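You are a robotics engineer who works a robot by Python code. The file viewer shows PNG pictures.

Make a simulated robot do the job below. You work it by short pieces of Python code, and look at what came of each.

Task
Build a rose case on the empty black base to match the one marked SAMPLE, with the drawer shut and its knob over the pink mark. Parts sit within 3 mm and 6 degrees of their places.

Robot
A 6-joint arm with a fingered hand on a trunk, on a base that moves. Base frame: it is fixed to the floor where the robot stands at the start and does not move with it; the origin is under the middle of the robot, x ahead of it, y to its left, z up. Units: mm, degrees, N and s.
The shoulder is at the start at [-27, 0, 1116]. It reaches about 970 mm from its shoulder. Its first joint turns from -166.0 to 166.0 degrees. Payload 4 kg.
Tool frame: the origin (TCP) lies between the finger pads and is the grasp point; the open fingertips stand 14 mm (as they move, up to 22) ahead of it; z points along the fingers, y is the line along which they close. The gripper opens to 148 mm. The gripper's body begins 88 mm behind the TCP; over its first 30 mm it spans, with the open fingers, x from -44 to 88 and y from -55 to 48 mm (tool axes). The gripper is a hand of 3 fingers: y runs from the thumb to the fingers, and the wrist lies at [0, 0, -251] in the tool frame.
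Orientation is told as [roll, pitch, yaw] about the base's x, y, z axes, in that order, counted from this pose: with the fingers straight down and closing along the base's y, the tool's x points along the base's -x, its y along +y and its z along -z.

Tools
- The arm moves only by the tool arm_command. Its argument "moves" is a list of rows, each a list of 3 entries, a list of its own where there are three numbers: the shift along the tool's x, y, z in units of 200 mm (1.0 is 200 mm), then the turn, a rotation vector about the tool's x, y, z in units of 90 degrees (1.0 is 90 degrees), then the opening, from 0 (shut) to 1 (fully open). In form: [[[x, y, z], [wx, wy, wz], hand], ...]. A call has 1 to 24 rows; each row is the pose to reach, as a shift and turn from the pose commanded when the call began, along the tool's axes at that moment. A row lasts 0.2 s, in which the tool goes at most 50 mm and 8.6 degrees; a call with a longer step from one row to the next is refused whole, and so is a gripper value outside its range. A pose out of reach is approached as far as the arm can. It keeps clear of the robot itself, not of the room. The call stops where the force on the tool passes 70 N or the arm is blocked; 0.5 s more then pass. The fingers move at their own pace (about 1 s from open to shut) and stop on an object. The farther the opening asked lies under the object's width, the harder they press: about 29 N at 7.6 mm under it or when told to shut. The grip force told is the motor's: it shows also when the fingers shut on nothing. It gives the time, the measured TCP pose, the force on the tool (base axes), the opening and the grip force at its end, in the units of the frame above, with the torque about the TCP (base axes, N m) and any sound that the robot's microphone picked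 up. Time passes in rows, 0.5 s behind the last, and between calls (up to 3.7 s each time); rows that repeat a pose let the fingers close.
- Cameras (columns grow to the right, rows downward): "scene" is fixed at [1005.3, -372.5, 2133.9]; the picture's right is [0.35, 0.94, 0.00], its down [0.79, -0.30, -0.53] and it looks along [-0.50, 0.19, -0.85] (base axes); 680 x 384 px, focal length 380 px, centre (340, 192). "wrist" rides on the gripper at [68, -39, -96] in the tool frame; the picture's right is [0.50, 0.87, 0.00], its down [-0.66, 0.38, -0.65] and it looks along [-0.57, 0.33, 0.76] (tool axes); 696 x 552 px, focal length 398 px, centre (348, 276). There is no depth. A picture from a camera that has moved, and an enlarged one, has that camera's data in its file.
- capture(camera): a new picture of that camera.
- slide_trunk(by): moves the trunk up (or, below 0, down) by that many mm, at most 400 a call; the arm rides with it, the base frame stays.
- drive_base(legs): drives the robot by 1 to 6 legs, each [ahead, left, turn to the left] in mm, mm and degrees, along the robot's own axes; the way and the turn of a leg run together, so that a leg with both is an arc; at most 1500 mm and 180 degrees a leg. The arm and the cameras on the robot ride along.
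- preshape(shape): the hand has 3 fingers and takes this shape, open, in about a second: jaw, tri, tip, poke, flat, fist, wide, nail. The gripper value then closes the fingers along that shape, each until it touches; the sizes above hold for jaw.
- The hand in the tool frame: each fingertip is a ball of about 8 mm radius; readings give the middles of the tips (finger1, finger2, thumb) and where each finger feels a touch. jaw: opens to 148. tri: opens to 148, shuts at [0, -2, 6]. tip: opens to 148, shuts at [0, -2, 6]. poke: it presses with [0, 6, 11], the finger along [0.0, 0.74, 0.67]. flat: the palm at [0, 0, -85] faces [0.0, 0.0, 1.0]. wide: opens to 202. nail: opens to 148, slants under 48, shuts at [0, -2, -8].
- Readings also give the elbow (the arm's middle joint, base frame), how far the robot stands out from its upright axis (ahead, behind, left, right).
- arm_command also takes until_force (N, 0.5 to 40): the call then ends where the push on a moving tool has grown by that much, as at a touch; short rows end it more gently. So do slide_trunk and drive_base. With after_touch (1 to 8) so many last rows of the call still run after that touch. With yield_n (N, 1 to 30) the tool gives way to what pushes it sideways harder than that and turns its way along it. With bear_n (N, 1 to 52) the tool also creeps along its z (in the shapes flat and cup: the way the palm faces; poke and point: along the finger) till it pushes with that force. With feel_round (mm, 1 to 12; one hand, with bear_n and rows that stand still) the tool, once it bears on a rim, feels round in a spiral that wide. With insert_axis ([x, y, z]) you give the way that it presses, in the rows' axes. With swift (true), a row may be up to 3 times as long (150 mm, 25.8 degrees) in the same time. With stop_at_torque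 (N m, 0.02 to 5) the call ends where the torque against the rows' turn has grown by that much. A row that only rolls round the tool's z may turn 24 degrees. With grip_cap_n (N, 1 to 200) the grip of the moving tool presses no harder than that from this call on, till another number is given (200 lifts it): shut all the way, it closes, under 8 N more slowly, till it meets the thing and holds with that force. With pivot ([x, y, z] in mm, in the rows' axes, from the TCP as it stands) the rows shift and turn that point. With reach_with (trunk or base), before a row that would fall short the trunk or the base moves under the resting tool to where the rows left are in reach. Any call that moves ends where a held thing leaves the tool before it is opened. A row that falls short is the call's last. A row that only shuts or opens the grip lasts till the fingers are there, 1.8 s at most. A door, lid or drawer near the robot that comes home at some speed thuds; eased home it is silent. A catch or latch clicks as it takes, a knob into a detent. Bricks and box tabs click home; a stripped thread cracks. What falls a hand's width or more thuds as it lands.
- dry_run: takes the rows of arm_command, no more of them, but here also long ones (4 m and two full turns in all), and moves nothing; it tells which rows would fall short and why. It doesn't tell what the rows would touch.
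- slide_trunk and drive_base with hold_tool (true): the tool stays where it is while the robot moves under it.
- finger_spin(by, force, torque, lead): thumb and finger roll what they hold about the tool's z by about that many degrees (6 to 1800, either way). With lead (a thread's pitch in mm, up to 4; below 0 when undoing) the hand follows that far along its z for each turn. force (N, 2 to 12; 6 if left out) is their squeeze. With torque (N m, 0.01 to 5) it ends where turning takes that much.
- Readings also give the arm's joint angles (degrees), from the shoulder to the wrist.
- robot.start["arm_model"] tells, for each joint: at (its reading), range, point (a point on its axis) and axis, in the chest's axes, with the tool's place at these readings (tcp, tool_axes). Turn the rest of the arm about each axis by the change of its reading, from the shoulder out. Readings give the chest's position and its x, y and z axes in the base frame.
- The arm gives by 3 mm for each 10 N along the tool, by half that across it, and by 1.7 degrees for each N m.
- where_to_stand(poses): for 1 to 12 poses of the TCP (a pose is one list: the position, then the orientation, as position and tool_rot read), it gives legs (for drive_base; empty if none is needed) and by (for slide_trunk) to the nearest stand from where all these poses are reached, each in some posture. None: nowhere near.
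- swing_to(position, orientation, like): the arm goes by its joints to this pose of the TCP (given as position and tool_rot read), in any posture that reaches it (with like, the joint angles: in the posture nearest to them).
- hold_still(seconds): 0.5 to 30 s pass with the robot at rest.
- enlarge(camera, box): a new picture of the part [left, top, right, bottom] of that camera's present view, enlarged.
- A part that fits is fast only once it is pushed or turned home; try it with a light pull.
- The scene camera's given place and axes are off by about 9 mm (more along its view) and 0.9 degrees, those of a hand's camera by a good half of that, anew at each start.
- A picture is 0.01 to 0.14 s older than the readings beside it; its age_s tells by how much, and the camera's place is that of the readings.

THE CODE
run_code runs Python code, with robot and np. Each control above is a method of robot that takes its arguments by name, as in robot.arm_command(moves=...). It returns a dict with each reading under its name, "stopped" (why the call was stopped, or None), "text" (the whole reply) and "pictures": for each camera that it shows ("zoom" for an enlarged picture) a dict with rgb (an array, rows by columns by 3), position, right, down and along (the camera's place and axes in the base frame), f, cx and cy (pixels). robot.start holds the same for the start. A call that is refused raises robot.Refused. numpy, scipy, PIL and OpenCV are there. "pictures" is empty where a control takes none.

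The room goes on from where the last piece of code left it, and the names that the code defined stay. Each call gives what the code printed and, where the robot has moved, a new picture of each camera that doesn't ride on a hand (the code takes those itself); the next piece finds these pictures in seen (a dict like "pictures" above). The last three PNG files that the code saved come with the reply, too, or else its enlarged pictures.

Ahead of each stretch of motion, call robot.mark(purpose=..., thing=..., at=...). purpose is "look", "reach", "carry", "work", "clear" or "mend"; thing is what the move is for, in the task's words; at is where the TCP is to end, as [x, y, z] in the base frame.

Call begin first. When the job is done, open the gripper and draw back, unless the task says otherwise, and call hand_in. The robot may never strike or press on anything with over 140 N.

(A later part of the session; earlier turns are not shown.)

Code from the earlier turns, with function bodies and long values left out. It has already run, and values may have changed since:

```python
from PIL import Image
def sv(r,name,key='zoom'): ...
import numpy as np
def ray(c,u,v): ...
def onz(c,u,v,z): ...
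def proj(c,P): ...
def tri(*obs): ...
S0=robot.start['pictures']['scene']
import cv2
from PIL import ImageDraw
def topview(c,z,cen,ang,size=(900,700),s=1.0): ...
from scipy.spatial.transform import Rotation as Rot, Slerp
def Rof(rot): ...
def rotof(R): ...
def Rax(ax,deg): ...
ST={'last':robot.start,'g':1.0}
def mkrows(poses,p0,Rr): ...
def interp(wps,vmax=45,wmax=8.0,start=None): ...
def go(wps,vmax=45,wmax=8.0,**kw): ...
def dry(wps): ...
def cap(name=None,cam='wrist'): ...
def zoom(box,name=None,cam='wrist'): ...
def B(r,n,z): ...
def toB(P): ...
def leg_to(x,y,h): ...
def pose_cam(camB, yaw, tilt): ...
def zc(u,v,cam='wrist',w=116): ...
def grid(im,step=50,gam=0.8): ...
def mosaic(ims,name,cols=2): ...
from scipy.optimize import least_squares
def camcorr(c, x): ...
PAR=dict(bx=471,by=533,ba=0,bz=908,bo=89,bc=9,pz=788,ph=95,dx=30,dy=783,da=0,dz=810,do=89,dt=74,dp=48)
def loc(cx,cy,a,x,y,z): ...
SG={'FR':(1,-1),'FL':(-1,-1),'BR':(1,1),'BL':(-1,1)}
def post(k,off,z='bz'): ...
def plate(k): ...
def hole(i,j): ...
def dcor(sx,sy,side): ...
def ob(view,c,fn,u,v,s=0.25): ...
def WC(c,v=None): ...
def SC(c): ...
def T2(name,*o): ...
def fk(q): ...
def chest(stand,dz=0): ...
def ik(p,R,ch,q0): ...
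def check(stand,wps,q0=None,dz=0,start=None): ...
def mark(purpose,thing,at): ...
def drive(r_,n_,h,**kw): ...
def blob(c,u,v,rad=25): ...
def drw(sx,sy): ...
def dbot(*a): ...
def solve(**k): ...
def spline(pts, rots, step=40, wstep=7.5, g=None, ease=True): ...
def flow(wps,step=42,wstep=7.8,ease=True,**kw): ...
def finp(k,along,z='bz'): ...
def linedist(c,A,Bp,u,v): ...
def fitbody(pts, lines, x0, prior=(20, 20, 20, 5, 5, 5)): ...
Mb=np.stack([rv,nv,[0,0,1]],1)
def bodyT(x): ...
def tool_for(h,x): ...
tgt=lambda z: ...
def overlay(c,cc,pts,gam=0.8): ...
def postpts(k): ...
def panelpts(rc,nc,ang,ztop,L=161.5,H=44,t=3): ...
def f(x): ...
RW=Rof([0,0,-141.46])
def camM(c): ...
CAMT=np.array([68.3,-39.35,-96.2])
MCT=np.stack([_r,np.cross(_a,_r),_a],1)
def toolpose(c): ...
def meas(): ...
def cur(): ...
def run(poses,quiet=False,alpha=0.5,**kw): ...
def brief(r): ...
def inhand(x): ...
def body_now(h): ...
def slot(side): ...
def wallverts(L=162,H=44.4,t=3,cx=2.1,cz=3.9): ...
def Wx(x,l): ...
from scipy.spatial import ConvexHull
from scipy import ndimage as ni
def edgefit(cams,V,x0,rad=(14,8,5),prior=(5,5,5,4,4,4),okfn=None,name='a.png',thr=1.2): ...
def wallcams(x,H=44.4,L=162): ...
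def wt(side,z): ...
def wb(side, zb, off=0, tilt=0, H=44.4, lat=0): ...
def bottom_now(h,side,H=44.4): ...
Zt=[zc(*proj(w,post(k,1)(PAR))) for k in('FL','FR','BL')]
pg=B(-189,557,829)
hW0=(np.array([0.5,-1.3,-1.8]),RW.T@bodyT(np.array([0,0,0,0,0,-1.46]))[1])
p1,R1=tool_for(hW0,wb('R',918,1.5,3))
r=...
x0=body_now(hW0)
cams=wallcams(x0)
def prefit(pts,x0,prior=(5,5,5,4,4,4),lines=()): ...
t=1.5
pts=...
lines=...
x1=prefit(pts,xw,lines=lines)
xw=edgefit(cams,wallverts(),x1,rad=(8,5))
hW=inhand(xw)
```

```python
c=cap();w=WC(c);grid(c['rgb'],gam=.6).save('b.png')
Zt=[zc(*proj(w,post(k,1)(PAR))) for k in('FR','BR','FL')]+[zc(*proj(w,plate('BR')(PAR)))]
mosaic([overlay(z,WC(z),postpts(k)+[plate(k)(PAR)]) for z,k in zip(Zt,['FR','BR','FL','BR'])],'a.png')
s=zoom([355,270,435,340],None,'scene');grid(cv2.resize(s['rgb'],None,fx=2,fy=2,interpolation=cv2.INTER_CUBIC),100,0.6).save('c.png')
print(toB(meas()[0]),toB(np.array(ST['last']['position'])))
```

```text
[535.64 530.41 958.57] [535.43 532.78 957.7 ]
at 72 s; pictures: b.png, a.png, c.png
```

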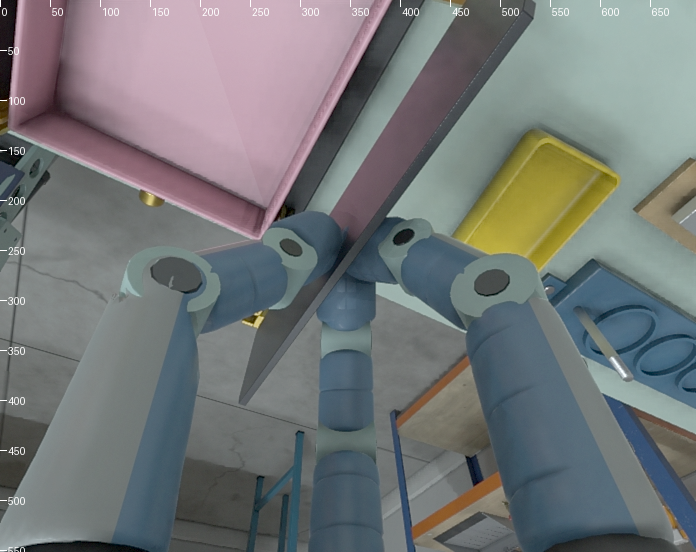

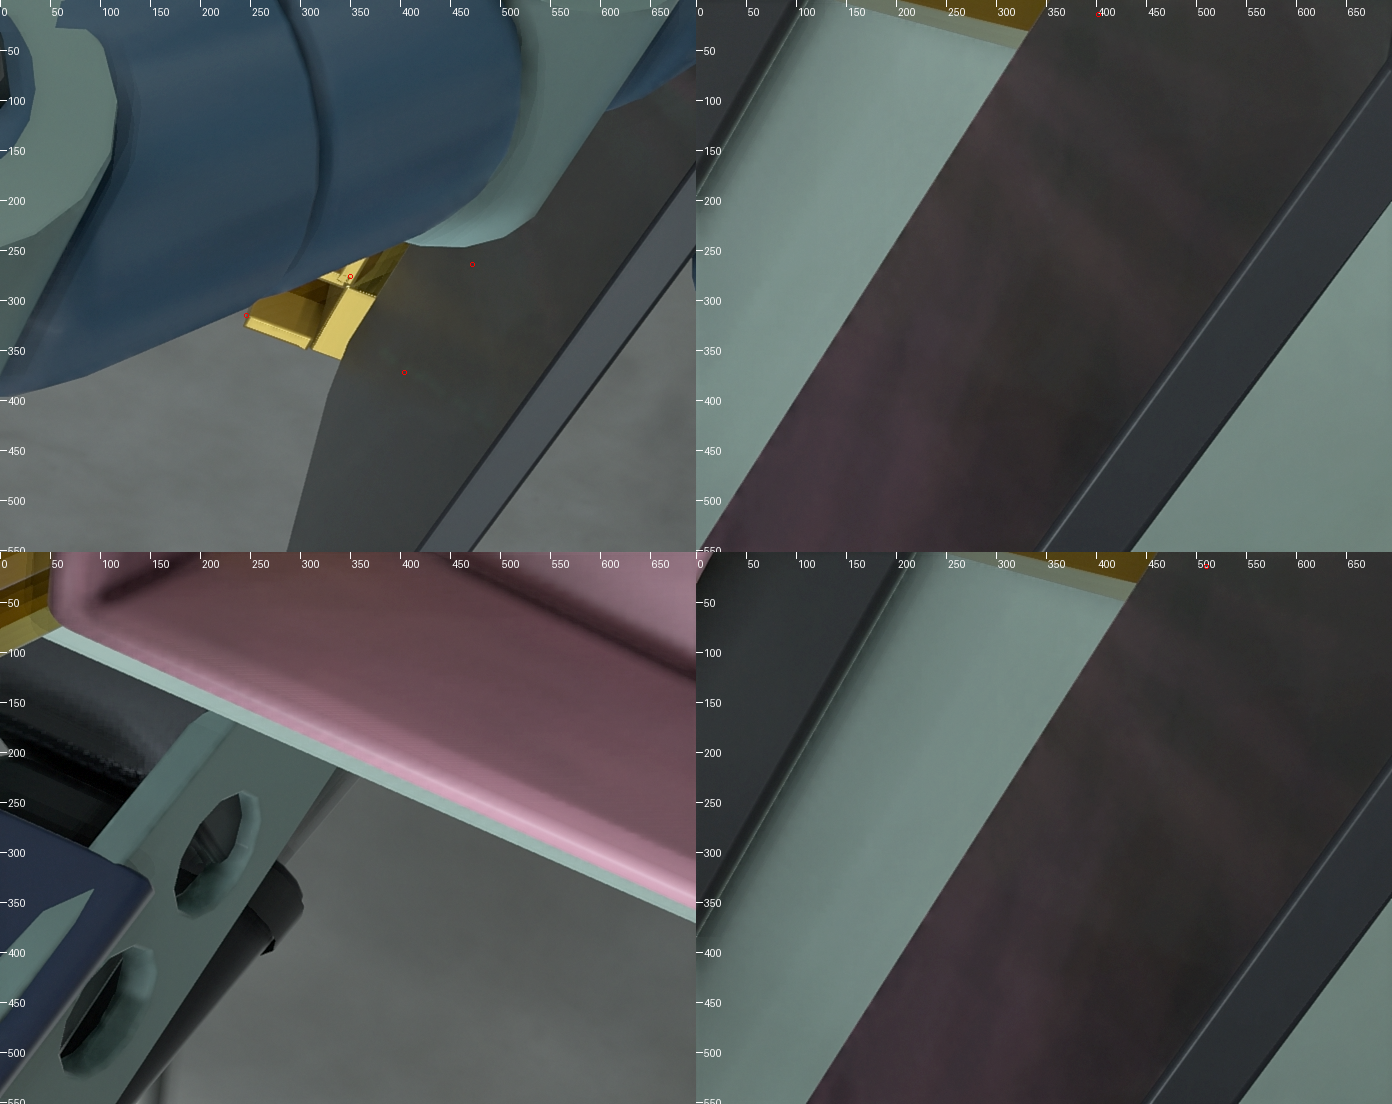

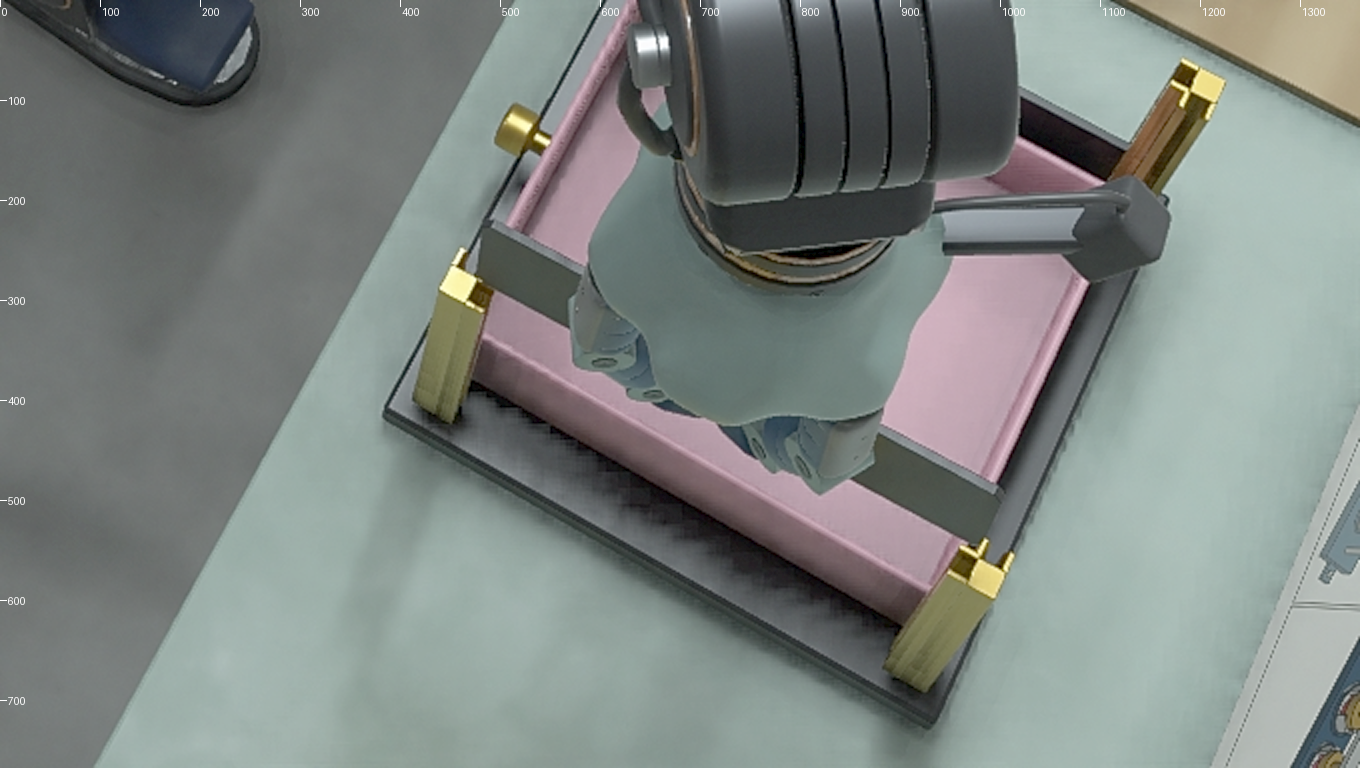

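```python
def wallverts(L=162,H=44.4,t=3,cx=2.1,cz=4.2):
    return [(sx*t/2,sy*y,z) for sx in(-1,1) for sy in(-1,1) for y,z in((L/2-cx,0),(L/2,-cz),(L/2,-H+cz),(L/2-cx,-H))]
def withpose(c,p,R):
    d=dict(c);M=R@MCT;d['position']=p+R@CAMT;d['right'],d['down'],d['along']=M.T;return d
def WCb(c): return WC(withpose(c,*ST['cmd']))
def blend(a,b,w): return a[0]+w*(b[0]-a[0]),Rot.from_rotvec(w*Rot.from_matrix(b[1]@a[1].T).as_rotvec()).as_matrix()@a[1]
def run(poses,quiet=False,alpha=0.3,**kw):
    p0,Rr=ST['cmd'];r=None
    k=int(np.ceil(len(poses)/24));m=int(np.ceil(len(poses)/k))
    for i in range(0,len(poses),m):
        ch=poses[i:i+m]
        r=robot.arm_command(moves=mkrows(ch,p0,Rr),**kw);ST['last']=r;ST['g']=ch[-1][2]
        if r['stopped']: break
        p0,Rr=ch[-1][0],ch[-1][1]
    m_=blend(meas(),(np.array(r['position']),Rof(r['tool_rot'])),.5)
    if r['stopped'] or 'bear_n' in kw or 'yield_n' in kw: ST['cmd']=m_
    else:
        if not quiet: print('  track err',Mb.T@(m_[0]-p0),np.degrees(Mb.T@Rot.from_matrix(m_[1]@Rr.T).as_rotvec()))
        ST['cmd']=blend((p0,Rr),m_,alpha)
    if not quiet: brief(r)
    return r
def inhand(x):
    p,R=cur();P,Q=bodyT(np.array(x,float));return R.T@(P-p),R.T@Q
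def body_now(h):
    p,R=cur();return np.r_[Mb.T@(p+R@h[0]),Rot.from_matrix(Mb.T@R@h[1]).as_euler('xyz',degrees=True)]
def edgefit2(raw,polys,x0,rad=(14,8,5),prior=(4,4,4,4,4,4),name='a.png',thr=1.2,pts=(),fixed=(),dprior=(.8,.8,.8,.1,.1,.1),okfn=None,update=True,gam=.6):
    # raw: list of ('w'|'s', picture). polys: list of convex vertex sets. pts: (ci, local point, uv); fixed: (ci, world point, uv)
    y=np.r_[x0,np.zeros(6)];y0=y.copy();p0,R0_=ST['cmd']
    def tool(y): return p0+Mb@y[6:9],Rot.from_rotvec(np.radians(Mb@y[9:12])).as_matrix()@R0_
    def getc(y):
        t=tool(y);return [WC(withpose(c,*t)) if k=='w' else SC(c) for k,c in raw]
    V=np.concatenate([np.array(p_,float) for p_ in polys]);offs=np.cumsum([0]+[len(p_) for p_ in polys])
    def WV(y): return (Mb@(y[:3]+Rot.from_euler('xyz',y[3:6],degrees=True).apply(V)).T).T
    def PR(c,W):
        q=W-c['position'];z=q@c['along'];return np.stack([c['cx']+c['f']*(q@c['right'])/z,c['cy']+c['f']*(q@c['down'])/z],1)
    def hulls(uv):
        for i in range(len(polys)):
            h=ConvexHull(uv[offs[i]:offs[i+1]]).vertices+offs[i]
            for a,b in zip(h,np.roll(h,-1)): yield a,b
    ims=[ni.gaussian_filter(c['rgb'].astype(float),(1.2,1.2,0)) for k,c in raw]
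    for it,rd0 in enumerate(rad):
        S=[];cs=getc(y);Wv=WV(y)
        for ci,c in enumerate(cs):
            rd=rd0 if raw[ci][0]=='w' else max(4,min(rd0/2.5,9))
            uv=PR(c,Wv);H,W=c['rgb'].shape[:2]
            for a,b in hulls(uv):
                d=uv[b]-uv[a];ln=np.linalg.norm(d)
                if ln<14: continue
                d/=ln;nr=np.array([d[1],-d[0]]);st=(4 if ln<100 else 10) if raw[ci][0]=='s' else (6 if ln<100 else 20)
                for s in np.arange(6,min(ln-5,6000),st):
                    q=uv[a]+d*s
                    if not(5<q[0]<W-5 and 5<q[1]<H-5): continue
                    if okfn and not okfn(ci,q,V[a]+(V[b]-V[a])*s/ln): continue
                    ts=np.arange(-rd,rd+.01,.25 if rd<8 else .5);pp=q[None,None]+d*np.array([-3,-1.5,0,1.5,3])[:,None,None]+ts[None,:,None]*nr
                    pr=np.stack([ni.map_coordinates(ims[ci][...,k],[pp[...,1]-.5,pp[...,0]-.5],order=1,mode='nearest').mean(0) for k in range(3)],1)
                    g=np.linalg.norm(np.gradient(pr,ts,axis=0),axis=1);k=np.argmax(g*np.exp(-.5*(ts/(rd*.9))**2))
                    if g[k]<thr or k in(0,len(ts)-1): continue
                    S.append((ci,a,b,q+nr*ts[k]))
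        CI=np.array([t[0] for t in S]);A=np.array([t[1] for t in S]);Bi=np.array([t[2] for t in S]);Q=np.array([t[3] for t in S]);sg=np.array([2. if raw[i][0]=='w' else 1.3 for i in CI])*max(1,rd0/8)
        def f(y,det=False):
            cs=getc(y);Wv=WV(y);UV=np.array([PR(c,Wv) for c in cs]);d=UV[CI,Bi]-UV[CI,A];e=Q-UV[CI,A];o=(d[:,0]*e[:,1]-d[:,1]*e[:,0])/np.linalg.norm(d,axis=1)
            if det: return o
            o=o/sg;o=np.sign(o)*np.sqrt(np.log1p(o*o))
            ex=[(proj(cs[ci],Wx(y,l))-uv)/1.5 for ci,l,uv in pts]+[(proj(cs[ci],P)-uv)/3 for ci,P,uv in fixed]
            return np.r_[o,np.concatenate(ex) if ex else [],(y-y0)/np.r_[prior,dprior]]
        y=least_squares(f,y,diff_step=None,x_scale=1.0).x
    e=f(y,True);print('fit',y[:6],'tool corr',y[6:],'inl',[(int(((CI==ci)&(abs(e)<3)).sum()),int((CI==ci).sum())) for ci in range(len(raw))])
    out=[];cs=getc(y);Wv=WV(y)
    for ci,c in enumerate(cs):
        I=grid(c['rgb'],gam=gam);d=ImageDraw.Draw(I);uv=PR(c,Wv)
        for a,b in hulls(uv): d.line([tuple(uv[a]),tuple(uv[b])],fill=(255,255,0))
        for k in np.nonzero(CI==ci)[0]: d.ellipse([Q[k,0]-1.5,Q[k,1]-1.5,Q[k,0]+1.5,Q[k,1]+1.5],fill=(0,255,0) if abs(e[k])<3 else (255,0,0))
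        for kk in SG:
            for P in postpts(kk):
                if (P-c['position'])@c['along']>10:
                    u,v=proj(c,P);d.ellipse([u-2,v-2,u+2,v+2],outline=(0,255,255))
        J=Image.new('RGB',(696,552));J.paste(I);out.append(J)
    mosaic(out,name)
    if update: ST['cmd']=tool(y)
    return y[:6]
def wallraw(x,H=44.4):
    w=WCb(cap());S=SC(S0);raw=[]
    p,R=cur();sg=1 if (R[:,0]@(Wx(x,(0,1,0))-Wx(x,(0,0,0))))>0 else -1
    for l in [(0,sg*72,-8),(0,sg*35,-H/2),(0,-sg*70,-12)]: raw.append(('w',zc(*proj(w,Wx(x,l)),w=140)))
    u,v=proj(S,Wx(x,(0,0,-H/2)));raw.append(('s',zc(u,v,'scene',w=100)))
    return raw
ST['cmd']=blend(ST['cmd'],(np.array(ST['last']['position']),Rof(ST['last']['tool_rot'])),.4);print(toB(cur()[0]))
nofing=lambda ci,q,l: not(ci==3 and abs(l[1])<48)
x0=body_now(hW);raw=wallraw(x0);xw=edgefit2(raw,[wallverts()],x0,rad=(16,8,5),okfn=nofing);hW=inhand(xw);print(hW[0],bottom_now(hW,'R'))
```

```text
[535.95 532.14 958.81]
fit [531.83 531.41 962.83   3.15  -1.37  -1.68] tool corr [-1.36  0.64  0.52 -0.02 -0.   -0.05] inl [(58, 60), (61, 61), (62, 62), (35, 35)]
[-1.27 -2.73 -3.57] [ -2.71  -0.54 918.51   3.15  -1.37  -0.3 ]
at 72 s; pictures: a.png
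```

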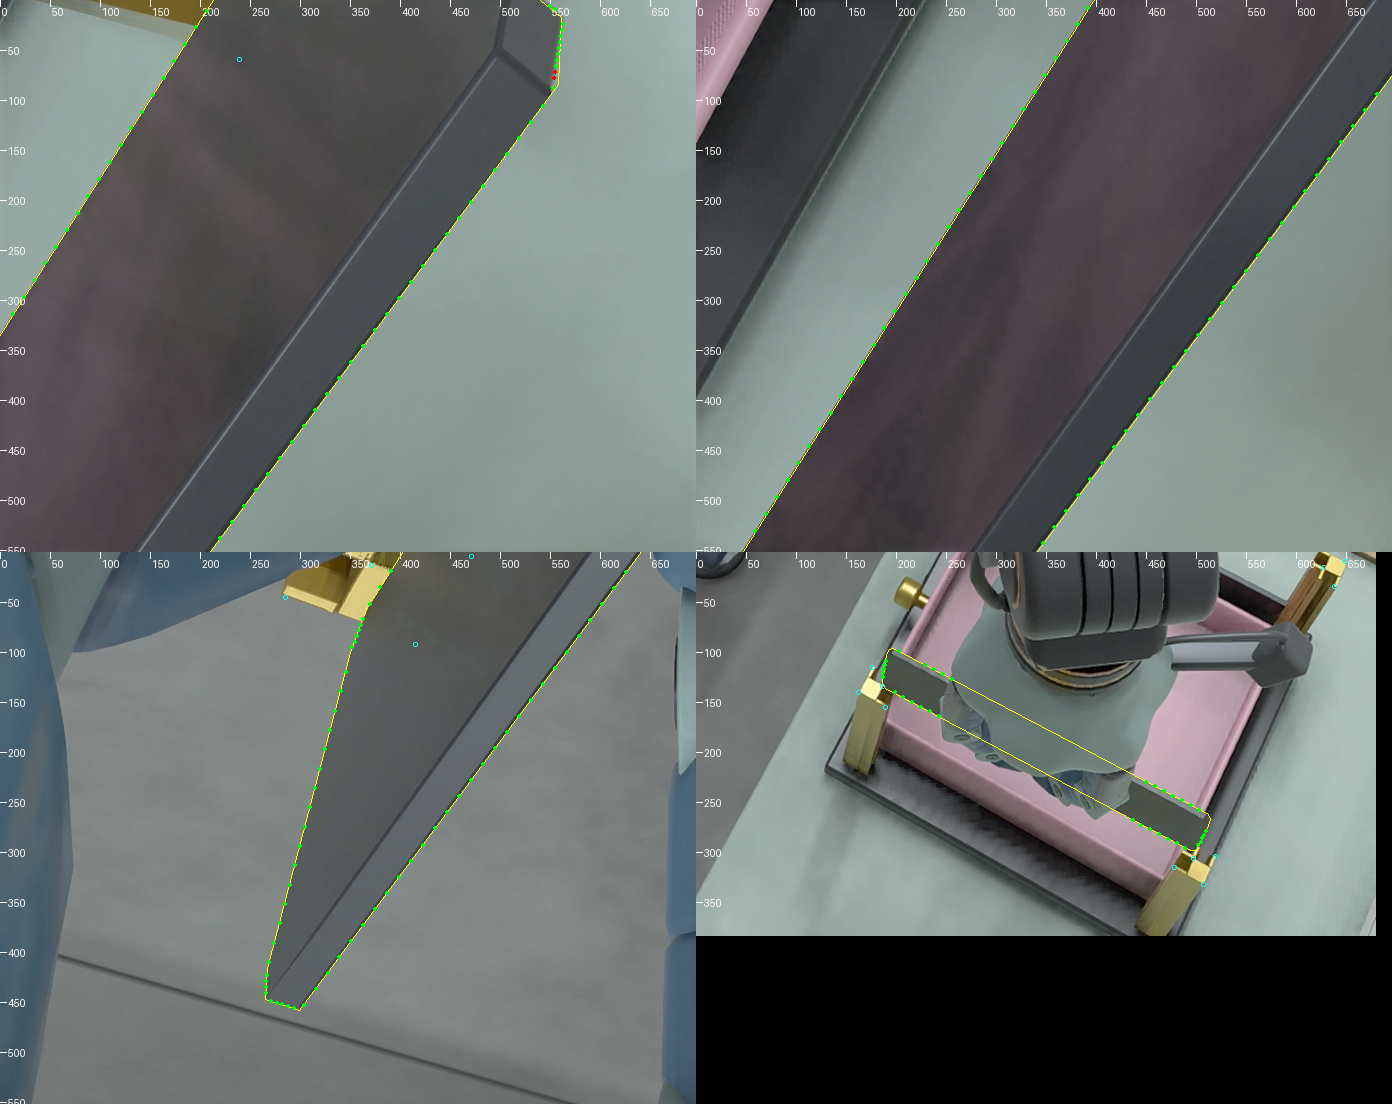

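```python
r=go([tool_for(hW,wb('R',912,1.5,3))],vmax=4)
x0=body_now(hW);raw=wallraw(x0);xw=edgefit2(raw,[wallverts()],x0,rad=(12,8,5),okfn=nofing);hW=inhand(xw);print(hW[0],bottom_now(hW,'R'))
```

```text
track err [ 1.2   0.33 -1.  ] [ 0.08 -0.01  0.11]
t 72.8 B [539.4 535.  952. ] rot [-1.5, 2.8, -141.2] F [ 0.2 -0.1  0.4] T [-0.01  0.02 -0.01] w 3.1 ff 20.2 J [50.9, 39.6, 0.0, 77.8, 11.2, 57.4, 34.6] 
    {'touch': [None, None, [-0.4, -3.4, 5.5]]}
fit [536.35 533.76 956.22   3.06  -0.03  -1.36] tool corr [ 0.34  0.24  0.15 -0.01 -0.02 -0.01] inl [(58, 60), (61, 61), (62, 62), (35, 35)]
[-1.31 -2.75 -3.6 ] [  0.7    1.85 911.88   3.06  -0.03   0.03]
at 73 s; pictures: scene, a.png
```

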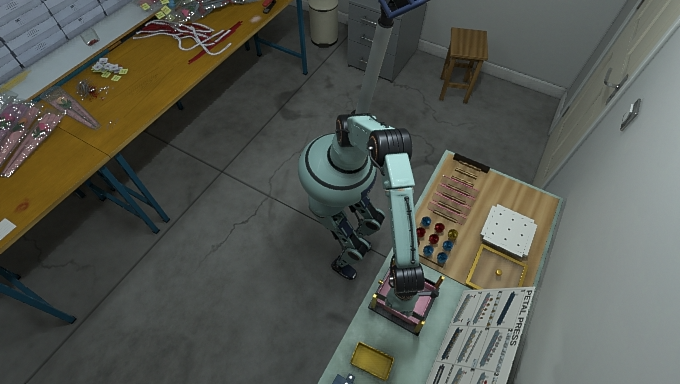

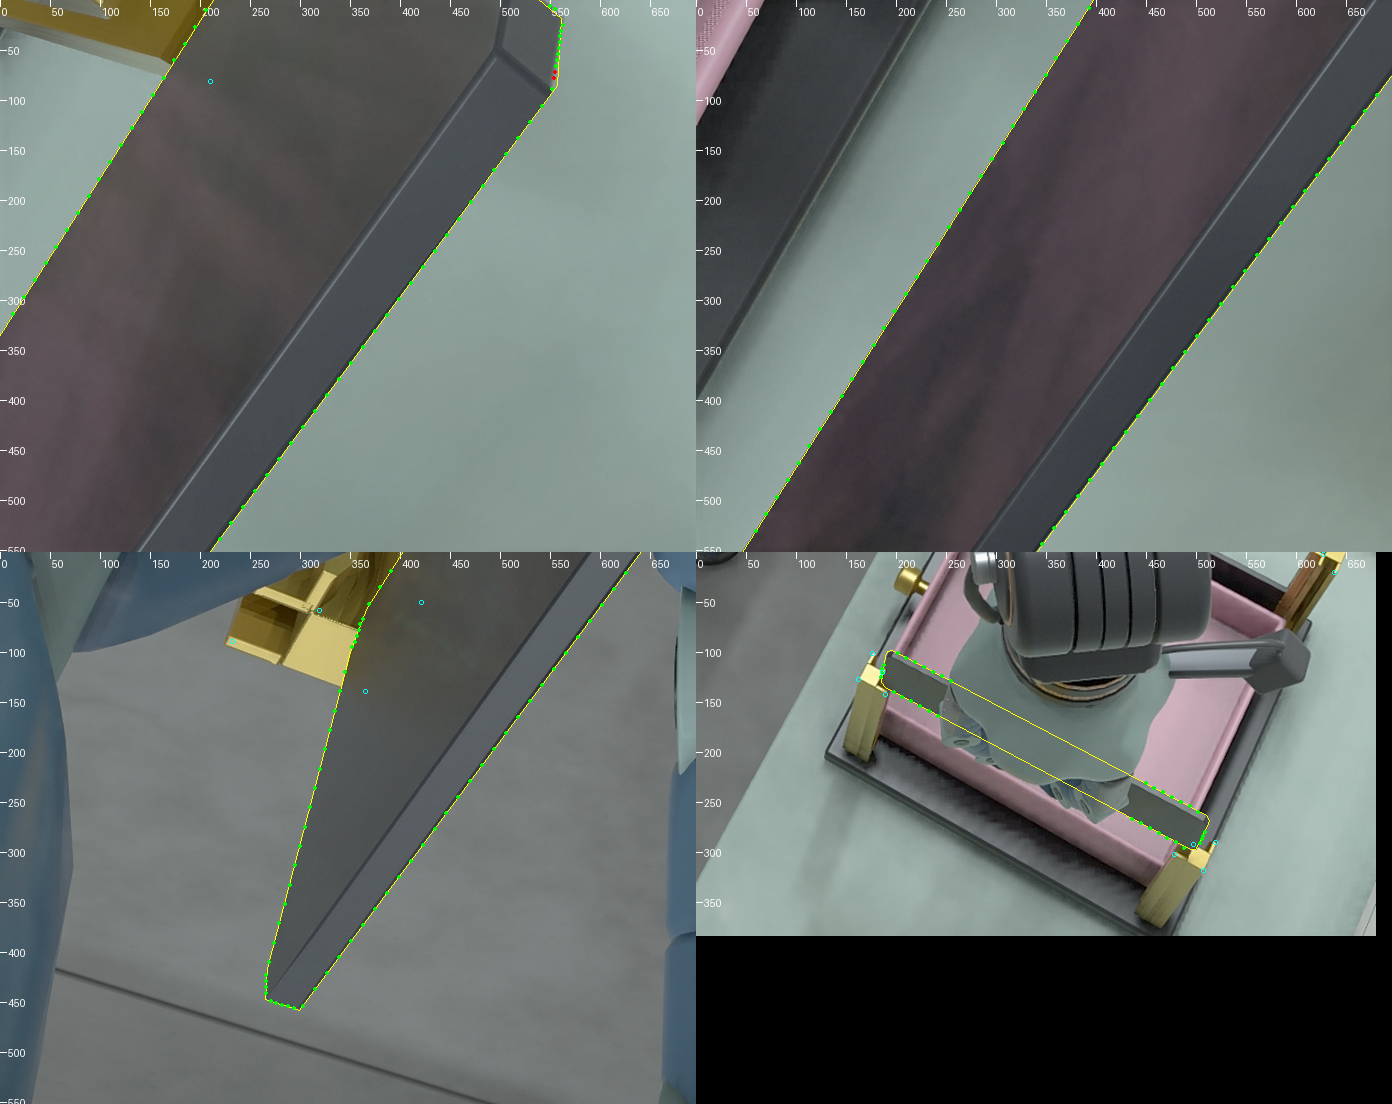

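```python
def entry(h,side,zend,H=44.4,lat=0,tl=3,sg=1):
    bz=PAR['bz']
    W=lambda zb,off,t,la=lat:tool_for(h,wb(side,zb,sg*off,sg*t,H,la))
    a=interp([W(bz+4,1.4,tl),W(bz-2.5,1.2,tl)],3.5)+[(*W(bz-3,-1.0,tl),0)]+interp([W(bz-10,-1.0,tl*.6),W(bz-22,-.3,0)],4.5,start=(*W(bz-3,-1.0,tl),0))
    a+=interp([W(zend,0,0,0)],14,start=a[-1])
    return a
mark('work','black wall panel',tool_for(hW,wb('R',804))[0])
r=run(entry(hW,'R',804.5,lat=-.4),until_force=6);print(bottom_now(hW,'R'))
c=cap('a.png');zoom([355,270,435,340],'b.png','scene');
```

```text
track err [ 1.1  -1.59 -0.1 ] [0.23 0.13 0.2 ]
t 78.1 B [539.8 534.1 844.7] rot [-1.8, -0.1, -141.0] F [-1.   0.1  1.6] T [0.02 0.05 0.  ] w 3.1 ff 19.8 J [48.9, 49.7, 0.0, 77.2, 9.4, 49.4, 36.3] 
    {'touch': [None, None, [-0.3, -5.1, 5.9]]}
[  0.32  -0.42 804.47   0.07   0.04   0.06]
at 78 s; pictures: scene, a.png, b.png
```

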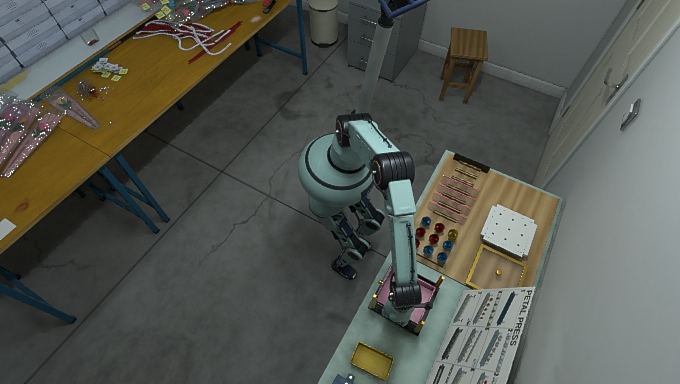

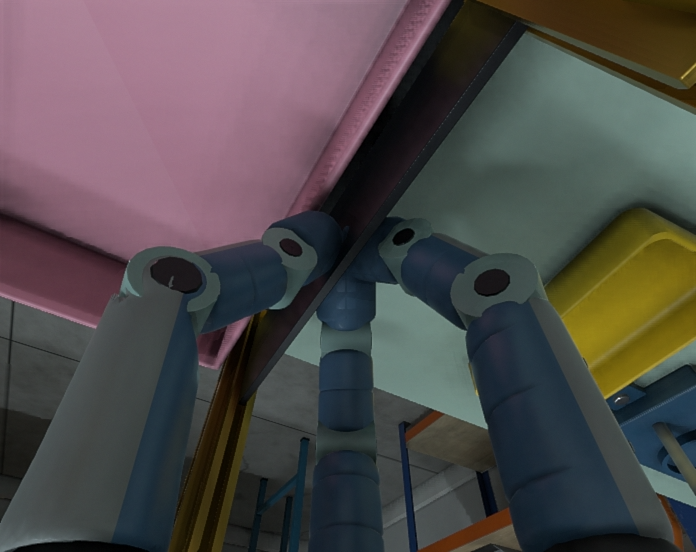

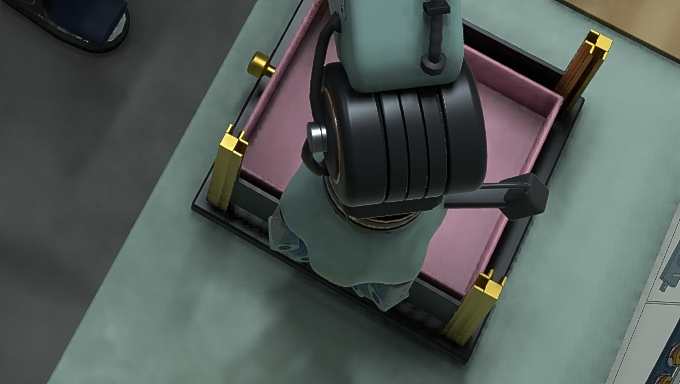

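```python
p,R=cur();p2=p+[0,0,1.0]
mark('clear','black wall panel',p+[0,0,95])
r=run([(p,R,0.05),(p2,R,0.11),(p2+[0,0,2],R,0.14)]+spline([p2+[0,0,2],p2+[0,0,40],p2+[0,0,98]],[R,R,RW],35,7,[0.14,0.17,0.18]))
c=cap('b.png');s=zoom([355,270,435,340],None,'scene')
I=overlay(s,SC(s),[Wx(wb('R',PAR['pz']),(x,y,0)) for x in(-1.5,1.5) for y in np.linspace(-75,75,9)],.6).save('c.png')
pg=B(-240+2.4,559,829)
mark('reach','black wall panel',pg)
r=flow([(B(300,545,950),RW,0.18),(B(-150,557,905),RW,0.18),(pg+[0,0,32],RW,0.18)],step=45)
x0=np.array([-240,559,831.7,0,0,-1.46]);raw=wallraw(x0);xr=edgefit2(raw,[wallverts()],x0,rad=(20,10,5),prior=(3,3,1,.2,1,1),okfn=nofing)
```

```text
track err [ 0.35  0.1  -0.98] [ 0.2  -0.04  0.06]
t 80.6 B [539.  535.1 942.9] rot [0.0, 0.2, -141.3] F [-0.2  0.3 -0.1] T [ 0.02 -0.03  0.01] w 26.8 ff 0.1 J [49.4, 40.2, 0.0, 77.7, 7.5, 56.8, 38.3] 
  track err [ 2.15  1.48 -1.48] [-0.04 -0.05 -0.08]
t 85.1 B [-235.2  560.8  860. ] rot [0.0, -0.1, -141.6] F [ 0.4  0.5 -0.1] T [-0.    0.03  0.02] w 26.9 ff 0.1 J [-37.2, 38.3, 0.0, 96.4, -7.8, 39.2, 134.6] 
fit [-238.8   559.89  831.6    -0.09    1.     -1.6 ] tool corr [ 1.19  1.2  -1.02  0.05 -0.04  0.01] inl [(6, 6), (32, 32), (20, 23), (33, 33)]
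at 85 s; pictures: scene, b.png, c.png, a.png
```

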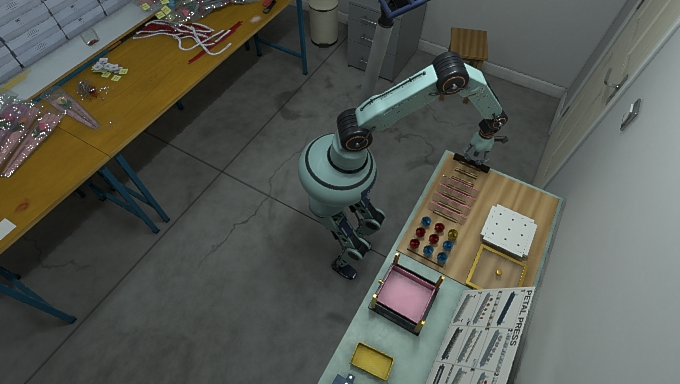

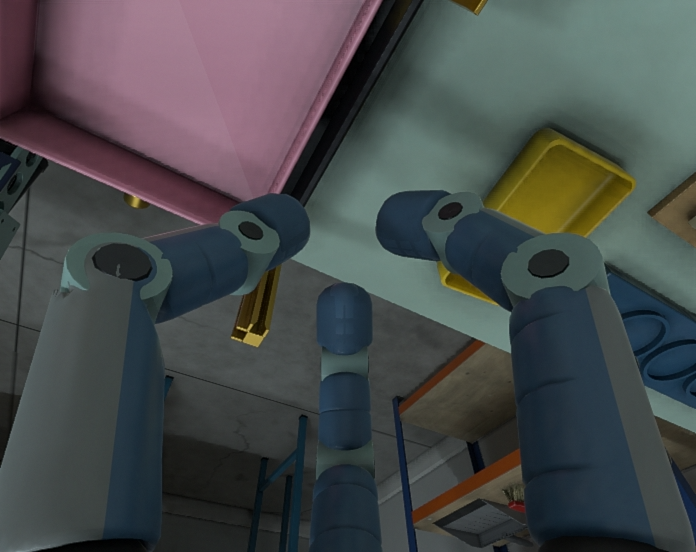

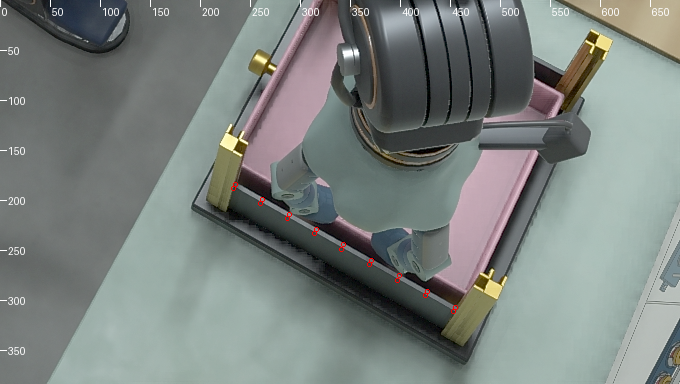

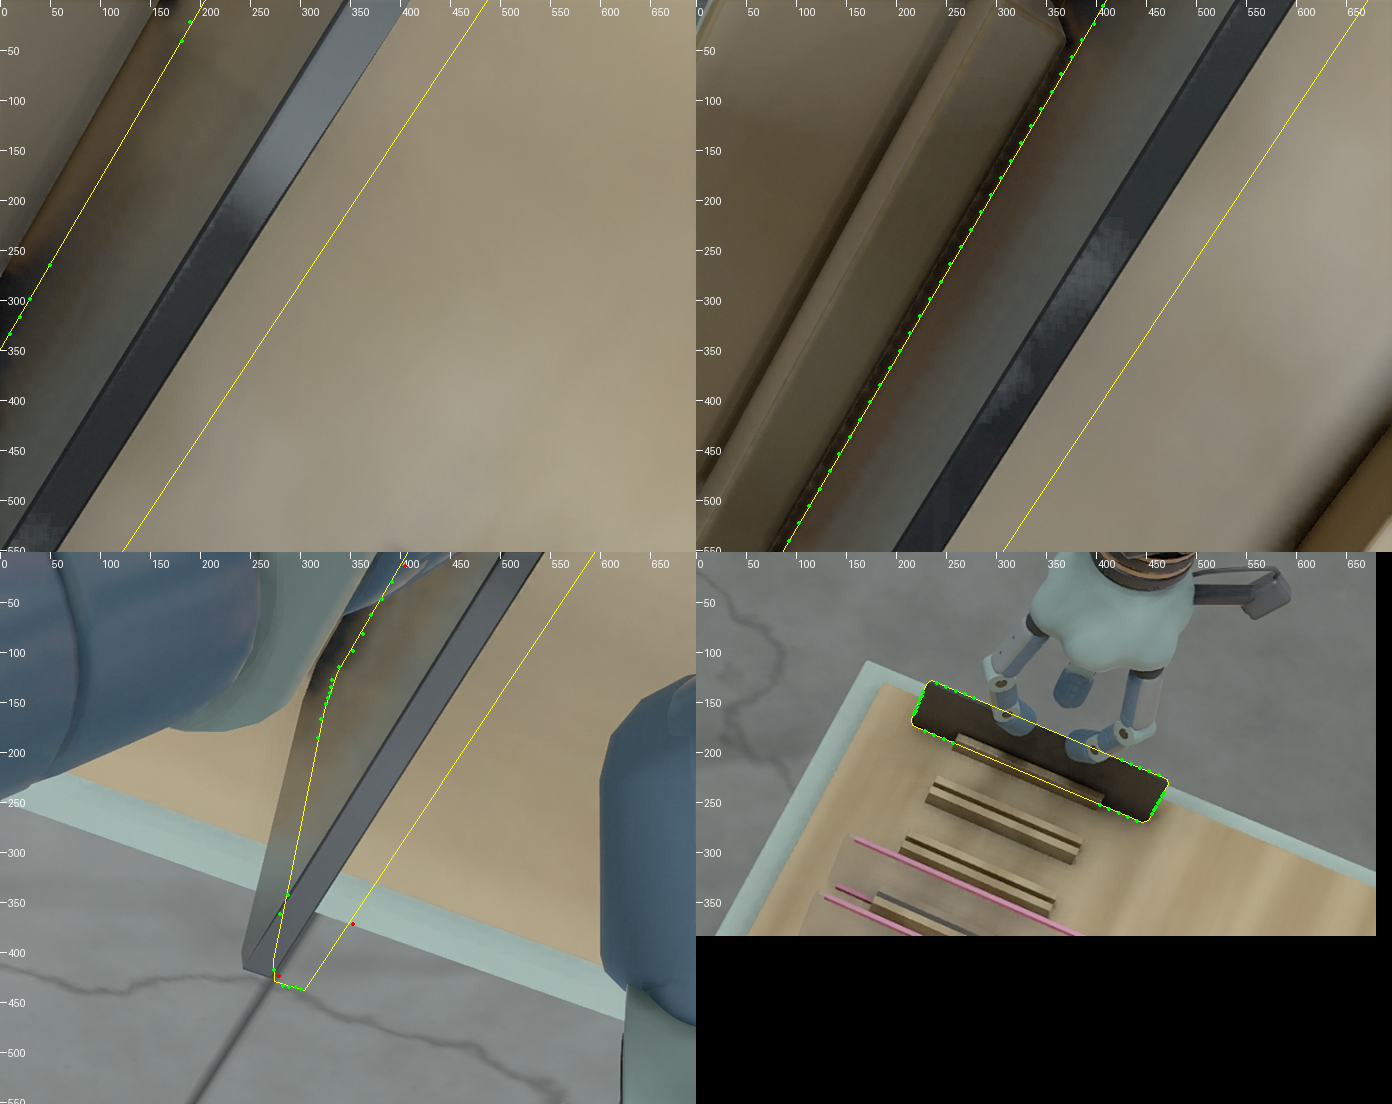

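```python
xr=edgefit2(raw,[wallverts()],np.array([-241,559.5,831.7,0,0,-1.5]),rad=(70,40,20,10,5),prior=(3,3,1,.2,1,1),dprior=(1.5,1.5,1.5,.15,.15,.15),okfn=lambda ci,q,l:nofing(ci,q,l) and not(abs(l[1])<52 and l[2]<-30));print(toB(cur()[0]))
```

```text
fit [-239.74  560.02  830.86   -0.02    0.04   -1.54] tool corr [ 2.38  0.4  -0.36  0.01 -0.03 -0.01] inl [(41, 41), (32, 32), (54, 55), (31, 31)]
[-233.39  561.04  859.18]
at 85 s; pictures: a.png
```

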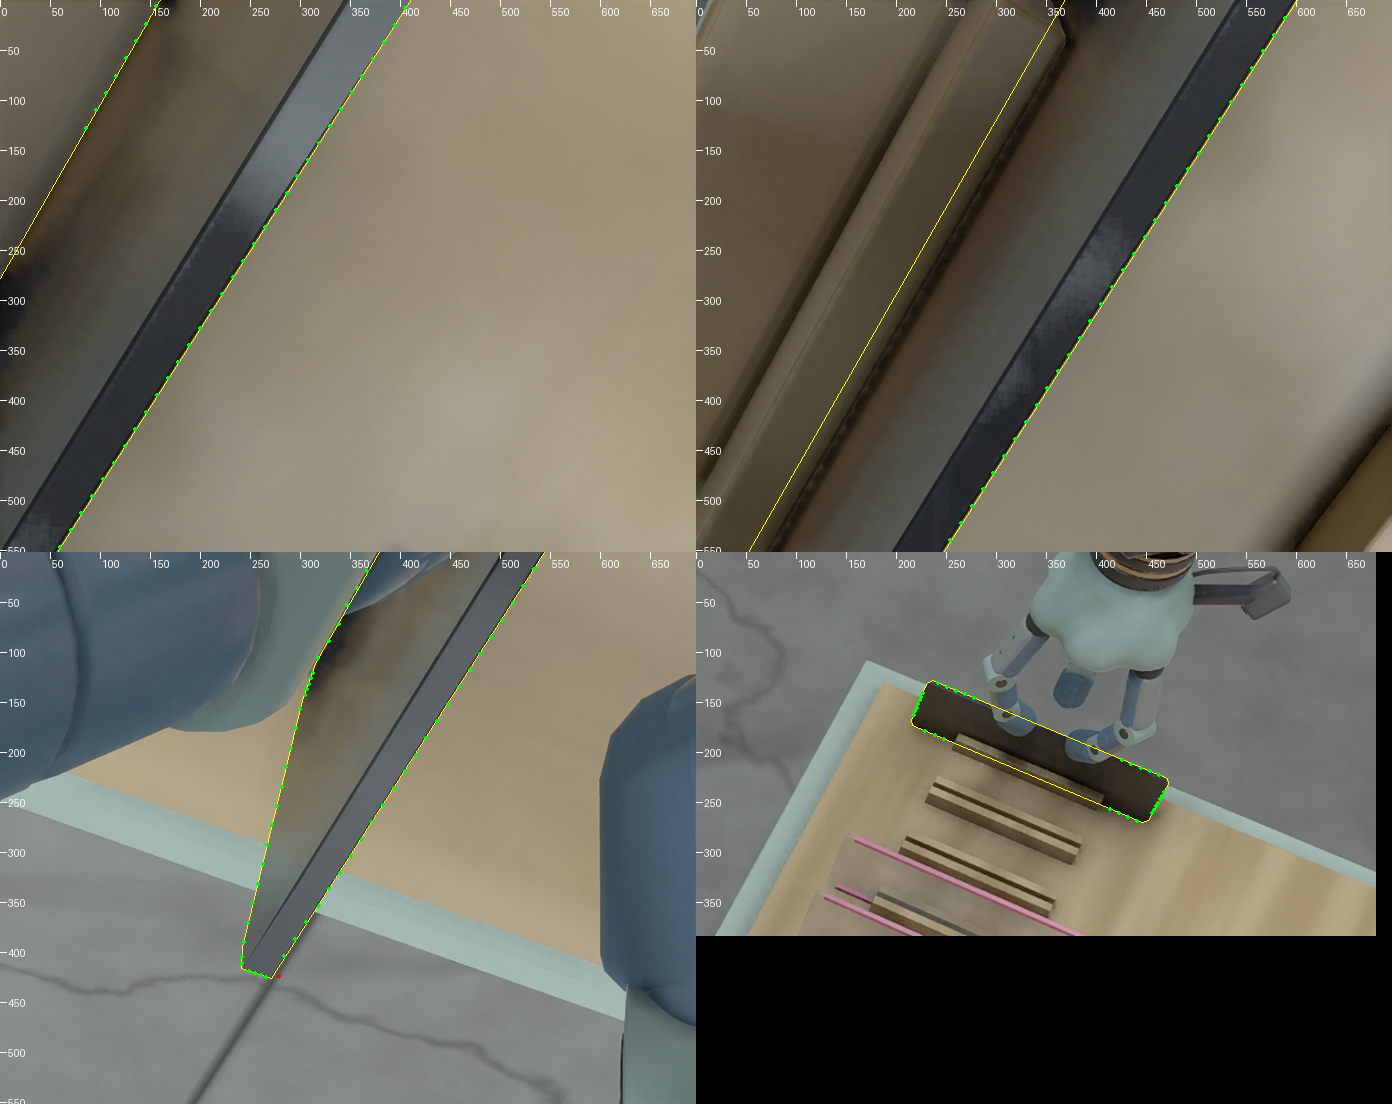

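```python
pg=B(xr[0]+2.4,xr[1],xr[2]-2.2)
r=run(interp([(pg,RW,0.16)],12)+[(pg,RW,0.0)]*5);print(r['fingertips'])
ST['wang']={'B':90}
hW0=(np.array([-0.5,-2.0,-2.8]),RW.T@bodyT(np.array([0,0,0,0,-1.5,-1.5]))[1])
p1,R1=tool_for(hW0,wb('B',917,1.5,3));print(rotof(R1))
mark('carry','black wall panel',tool_for(hW0,wb('B',804))[0])
r=run(interp([(pg+[0,0,24],RW,0)],12)+spline([pg+[0,0,24],B(-210,560,905),B(80,580,970),B(380,615,985),p1],[RW,RW,Rof([0,0,-100]),R1,R1],45,7,[0]*5))
x0=body_now(hW0);raw=wallraw(x0);xw=edgefit2(raw,[wallverts()],x0,rad=(60,40,20,10,5),okfn=nofing,dprior=(1.3,1.3,1.1,.15,.15,.15));hW=inhand(xw);print(hW[0],bottom_now(hW,'B'))
```

```text
track err [-3.45 -1.08  0.47] [-0.11 -0.01 -0.02]
t 88.0 B [-241.2  558.7  828.7] rot [0.0, -0.1, -141.6] F [ 0.9 -0.1  0.4] T [-0.01 -0.04 -0.03] w 3.0 ff 19.9 J [-37.4, 41.9, 0.0, 95.7, -8.4, 36.3, 135.5] 
    {'touch': [None, None, [-0.3, -4.3, 5.1]]}
[[6.1, 4.4, 4.7], [-4.6, 4.9, 5.5], [0.4, -9.8, 4.5]]
[ -1.5    3.   -51.35]
  track err [-1.14 -0.55 -0.14] [ 0.   -0.04 -0.05]
t 92.6 B [450.6 624.8 957.7] rot [-1.5, 3.1, -51.4] F [-0.1  0.3 -0.2] T [ 0.02 -0.02  0.  ] w 3.2 ff 19.6 J [38.1, 41.1, 0.0, 71.5, 7.1, 64.3, -39.7] 
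    {'touch': [None, None, [-0.5, -4.7, 4.7]]}
fit [453.84 620.43 960.63   3.37  -0.14  89.34] tool corr [ 1.12 -0.66 -0.34 -0.07 -0.01  0.03] inl [(53, 53), (65, 65), (61, 61), (31, 31)]
[-1.12 -3.19 -2.47] [ -1.92   0.38 916.31   3.37  -0.14   0.73]
at 93 s; pictures: scene, a.png
```

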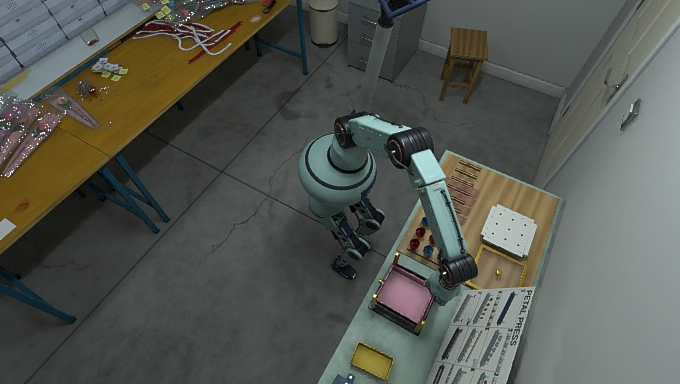

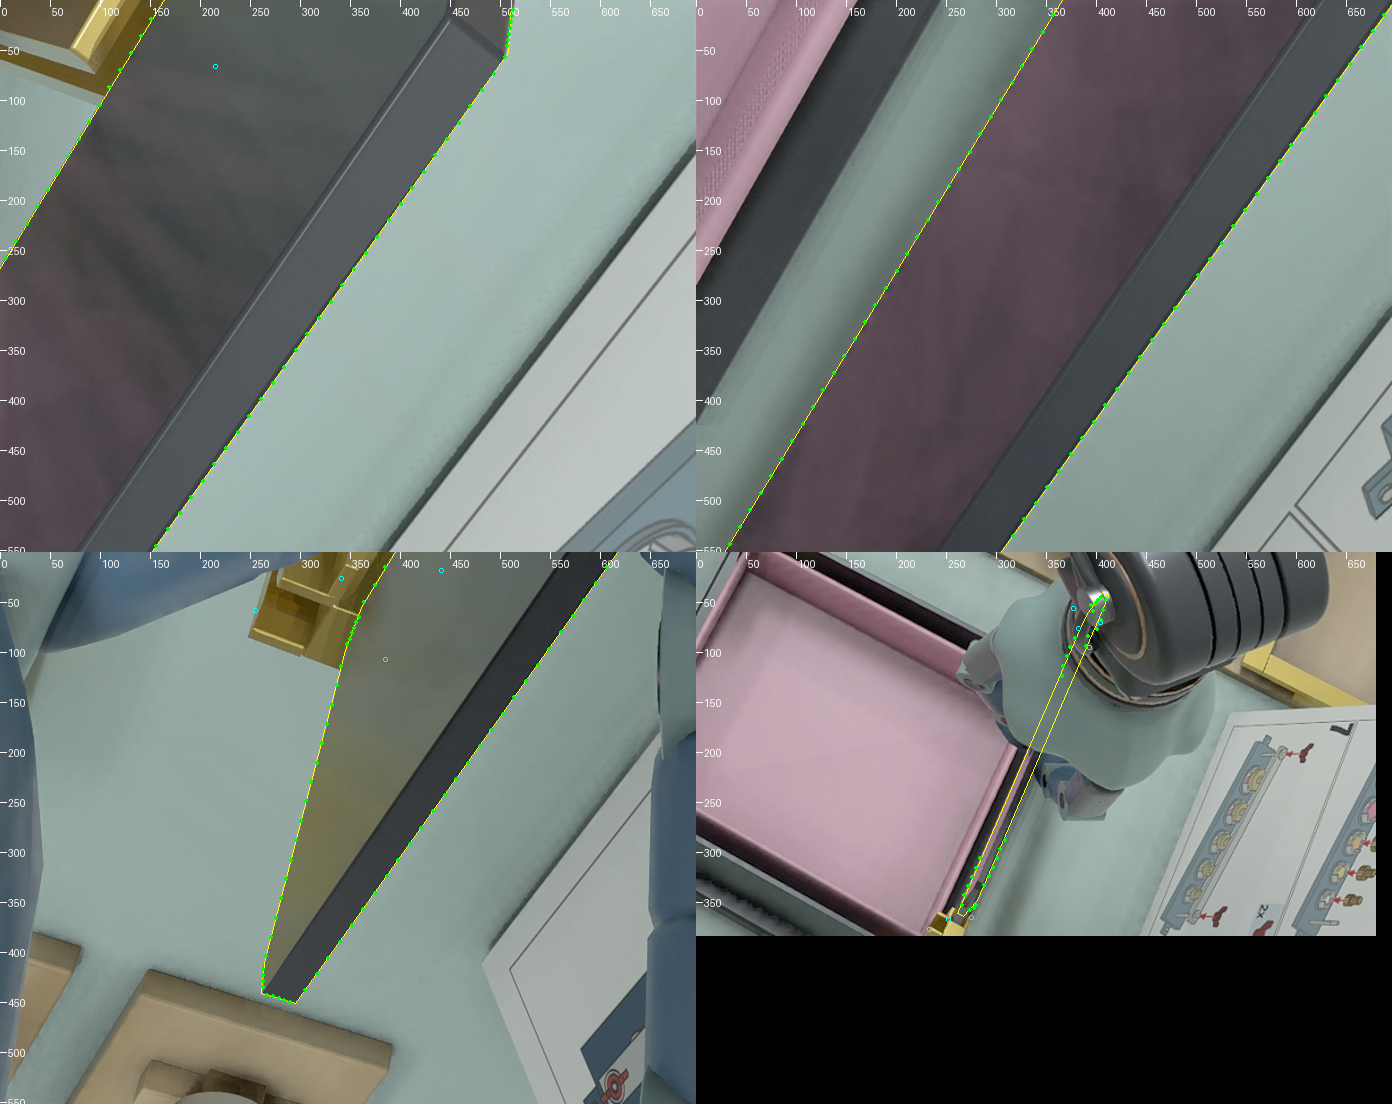

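```python
def finin(k,along):
    e=PAR['bo']-PAR['bc']-PAR['fin'];i=PAR['bo']-PAR['bc'];x,y=(e,i) if along=='x' else (i,e)
    return loc(PAR['bx'],PAR['by'],PAR['ba'],SG[k][0]*x,SG[k][1]*y,PAR['bz'])
fx=[(2,finp('BR','y')(PAR),(248,84)),(2,post('BR',1)(PAR),(331,55)),(2,finin('BR','y'),(278,32)),(0,finin('BL','x'),(72,54))]
okB=lambda ci,q,l: not(ci==3 and l[1]>-48)
xw=edgefit2(raw,[wallverts()],xw,rad=(14,10,5),okfn=okB,fixed=fx,dprior=(1.5,1.5,1.5,.15,.15,.15));hW=inhand(xw);print(hW[0],bottom_now(hW,'B'),toB(cur()[0]))
print([proj(WCb(raw[ci][1]),P)-uv for ci,P,uv in fx])
```

```text
fit [449.87 620.34 960.74   3.45  -0.03  89.26] tool corr [-3.98 -0.09  0.09 -0.12  0.07 -0.09] inl [(53, 53), (65, 65), (61, 61), (14, 15)]
[-1.13 -3.19 -2.49] [ -2.19   4.42 916.42   3.45  -0.03   0.65] [448.68 623.49 958.22]
[array([-1.95, -0.04]), array([-0.32, -1.91]), array([-2.39, -0.08]), array([ 1.35, -0.85])]
at 93 s; pictures: a.png
```

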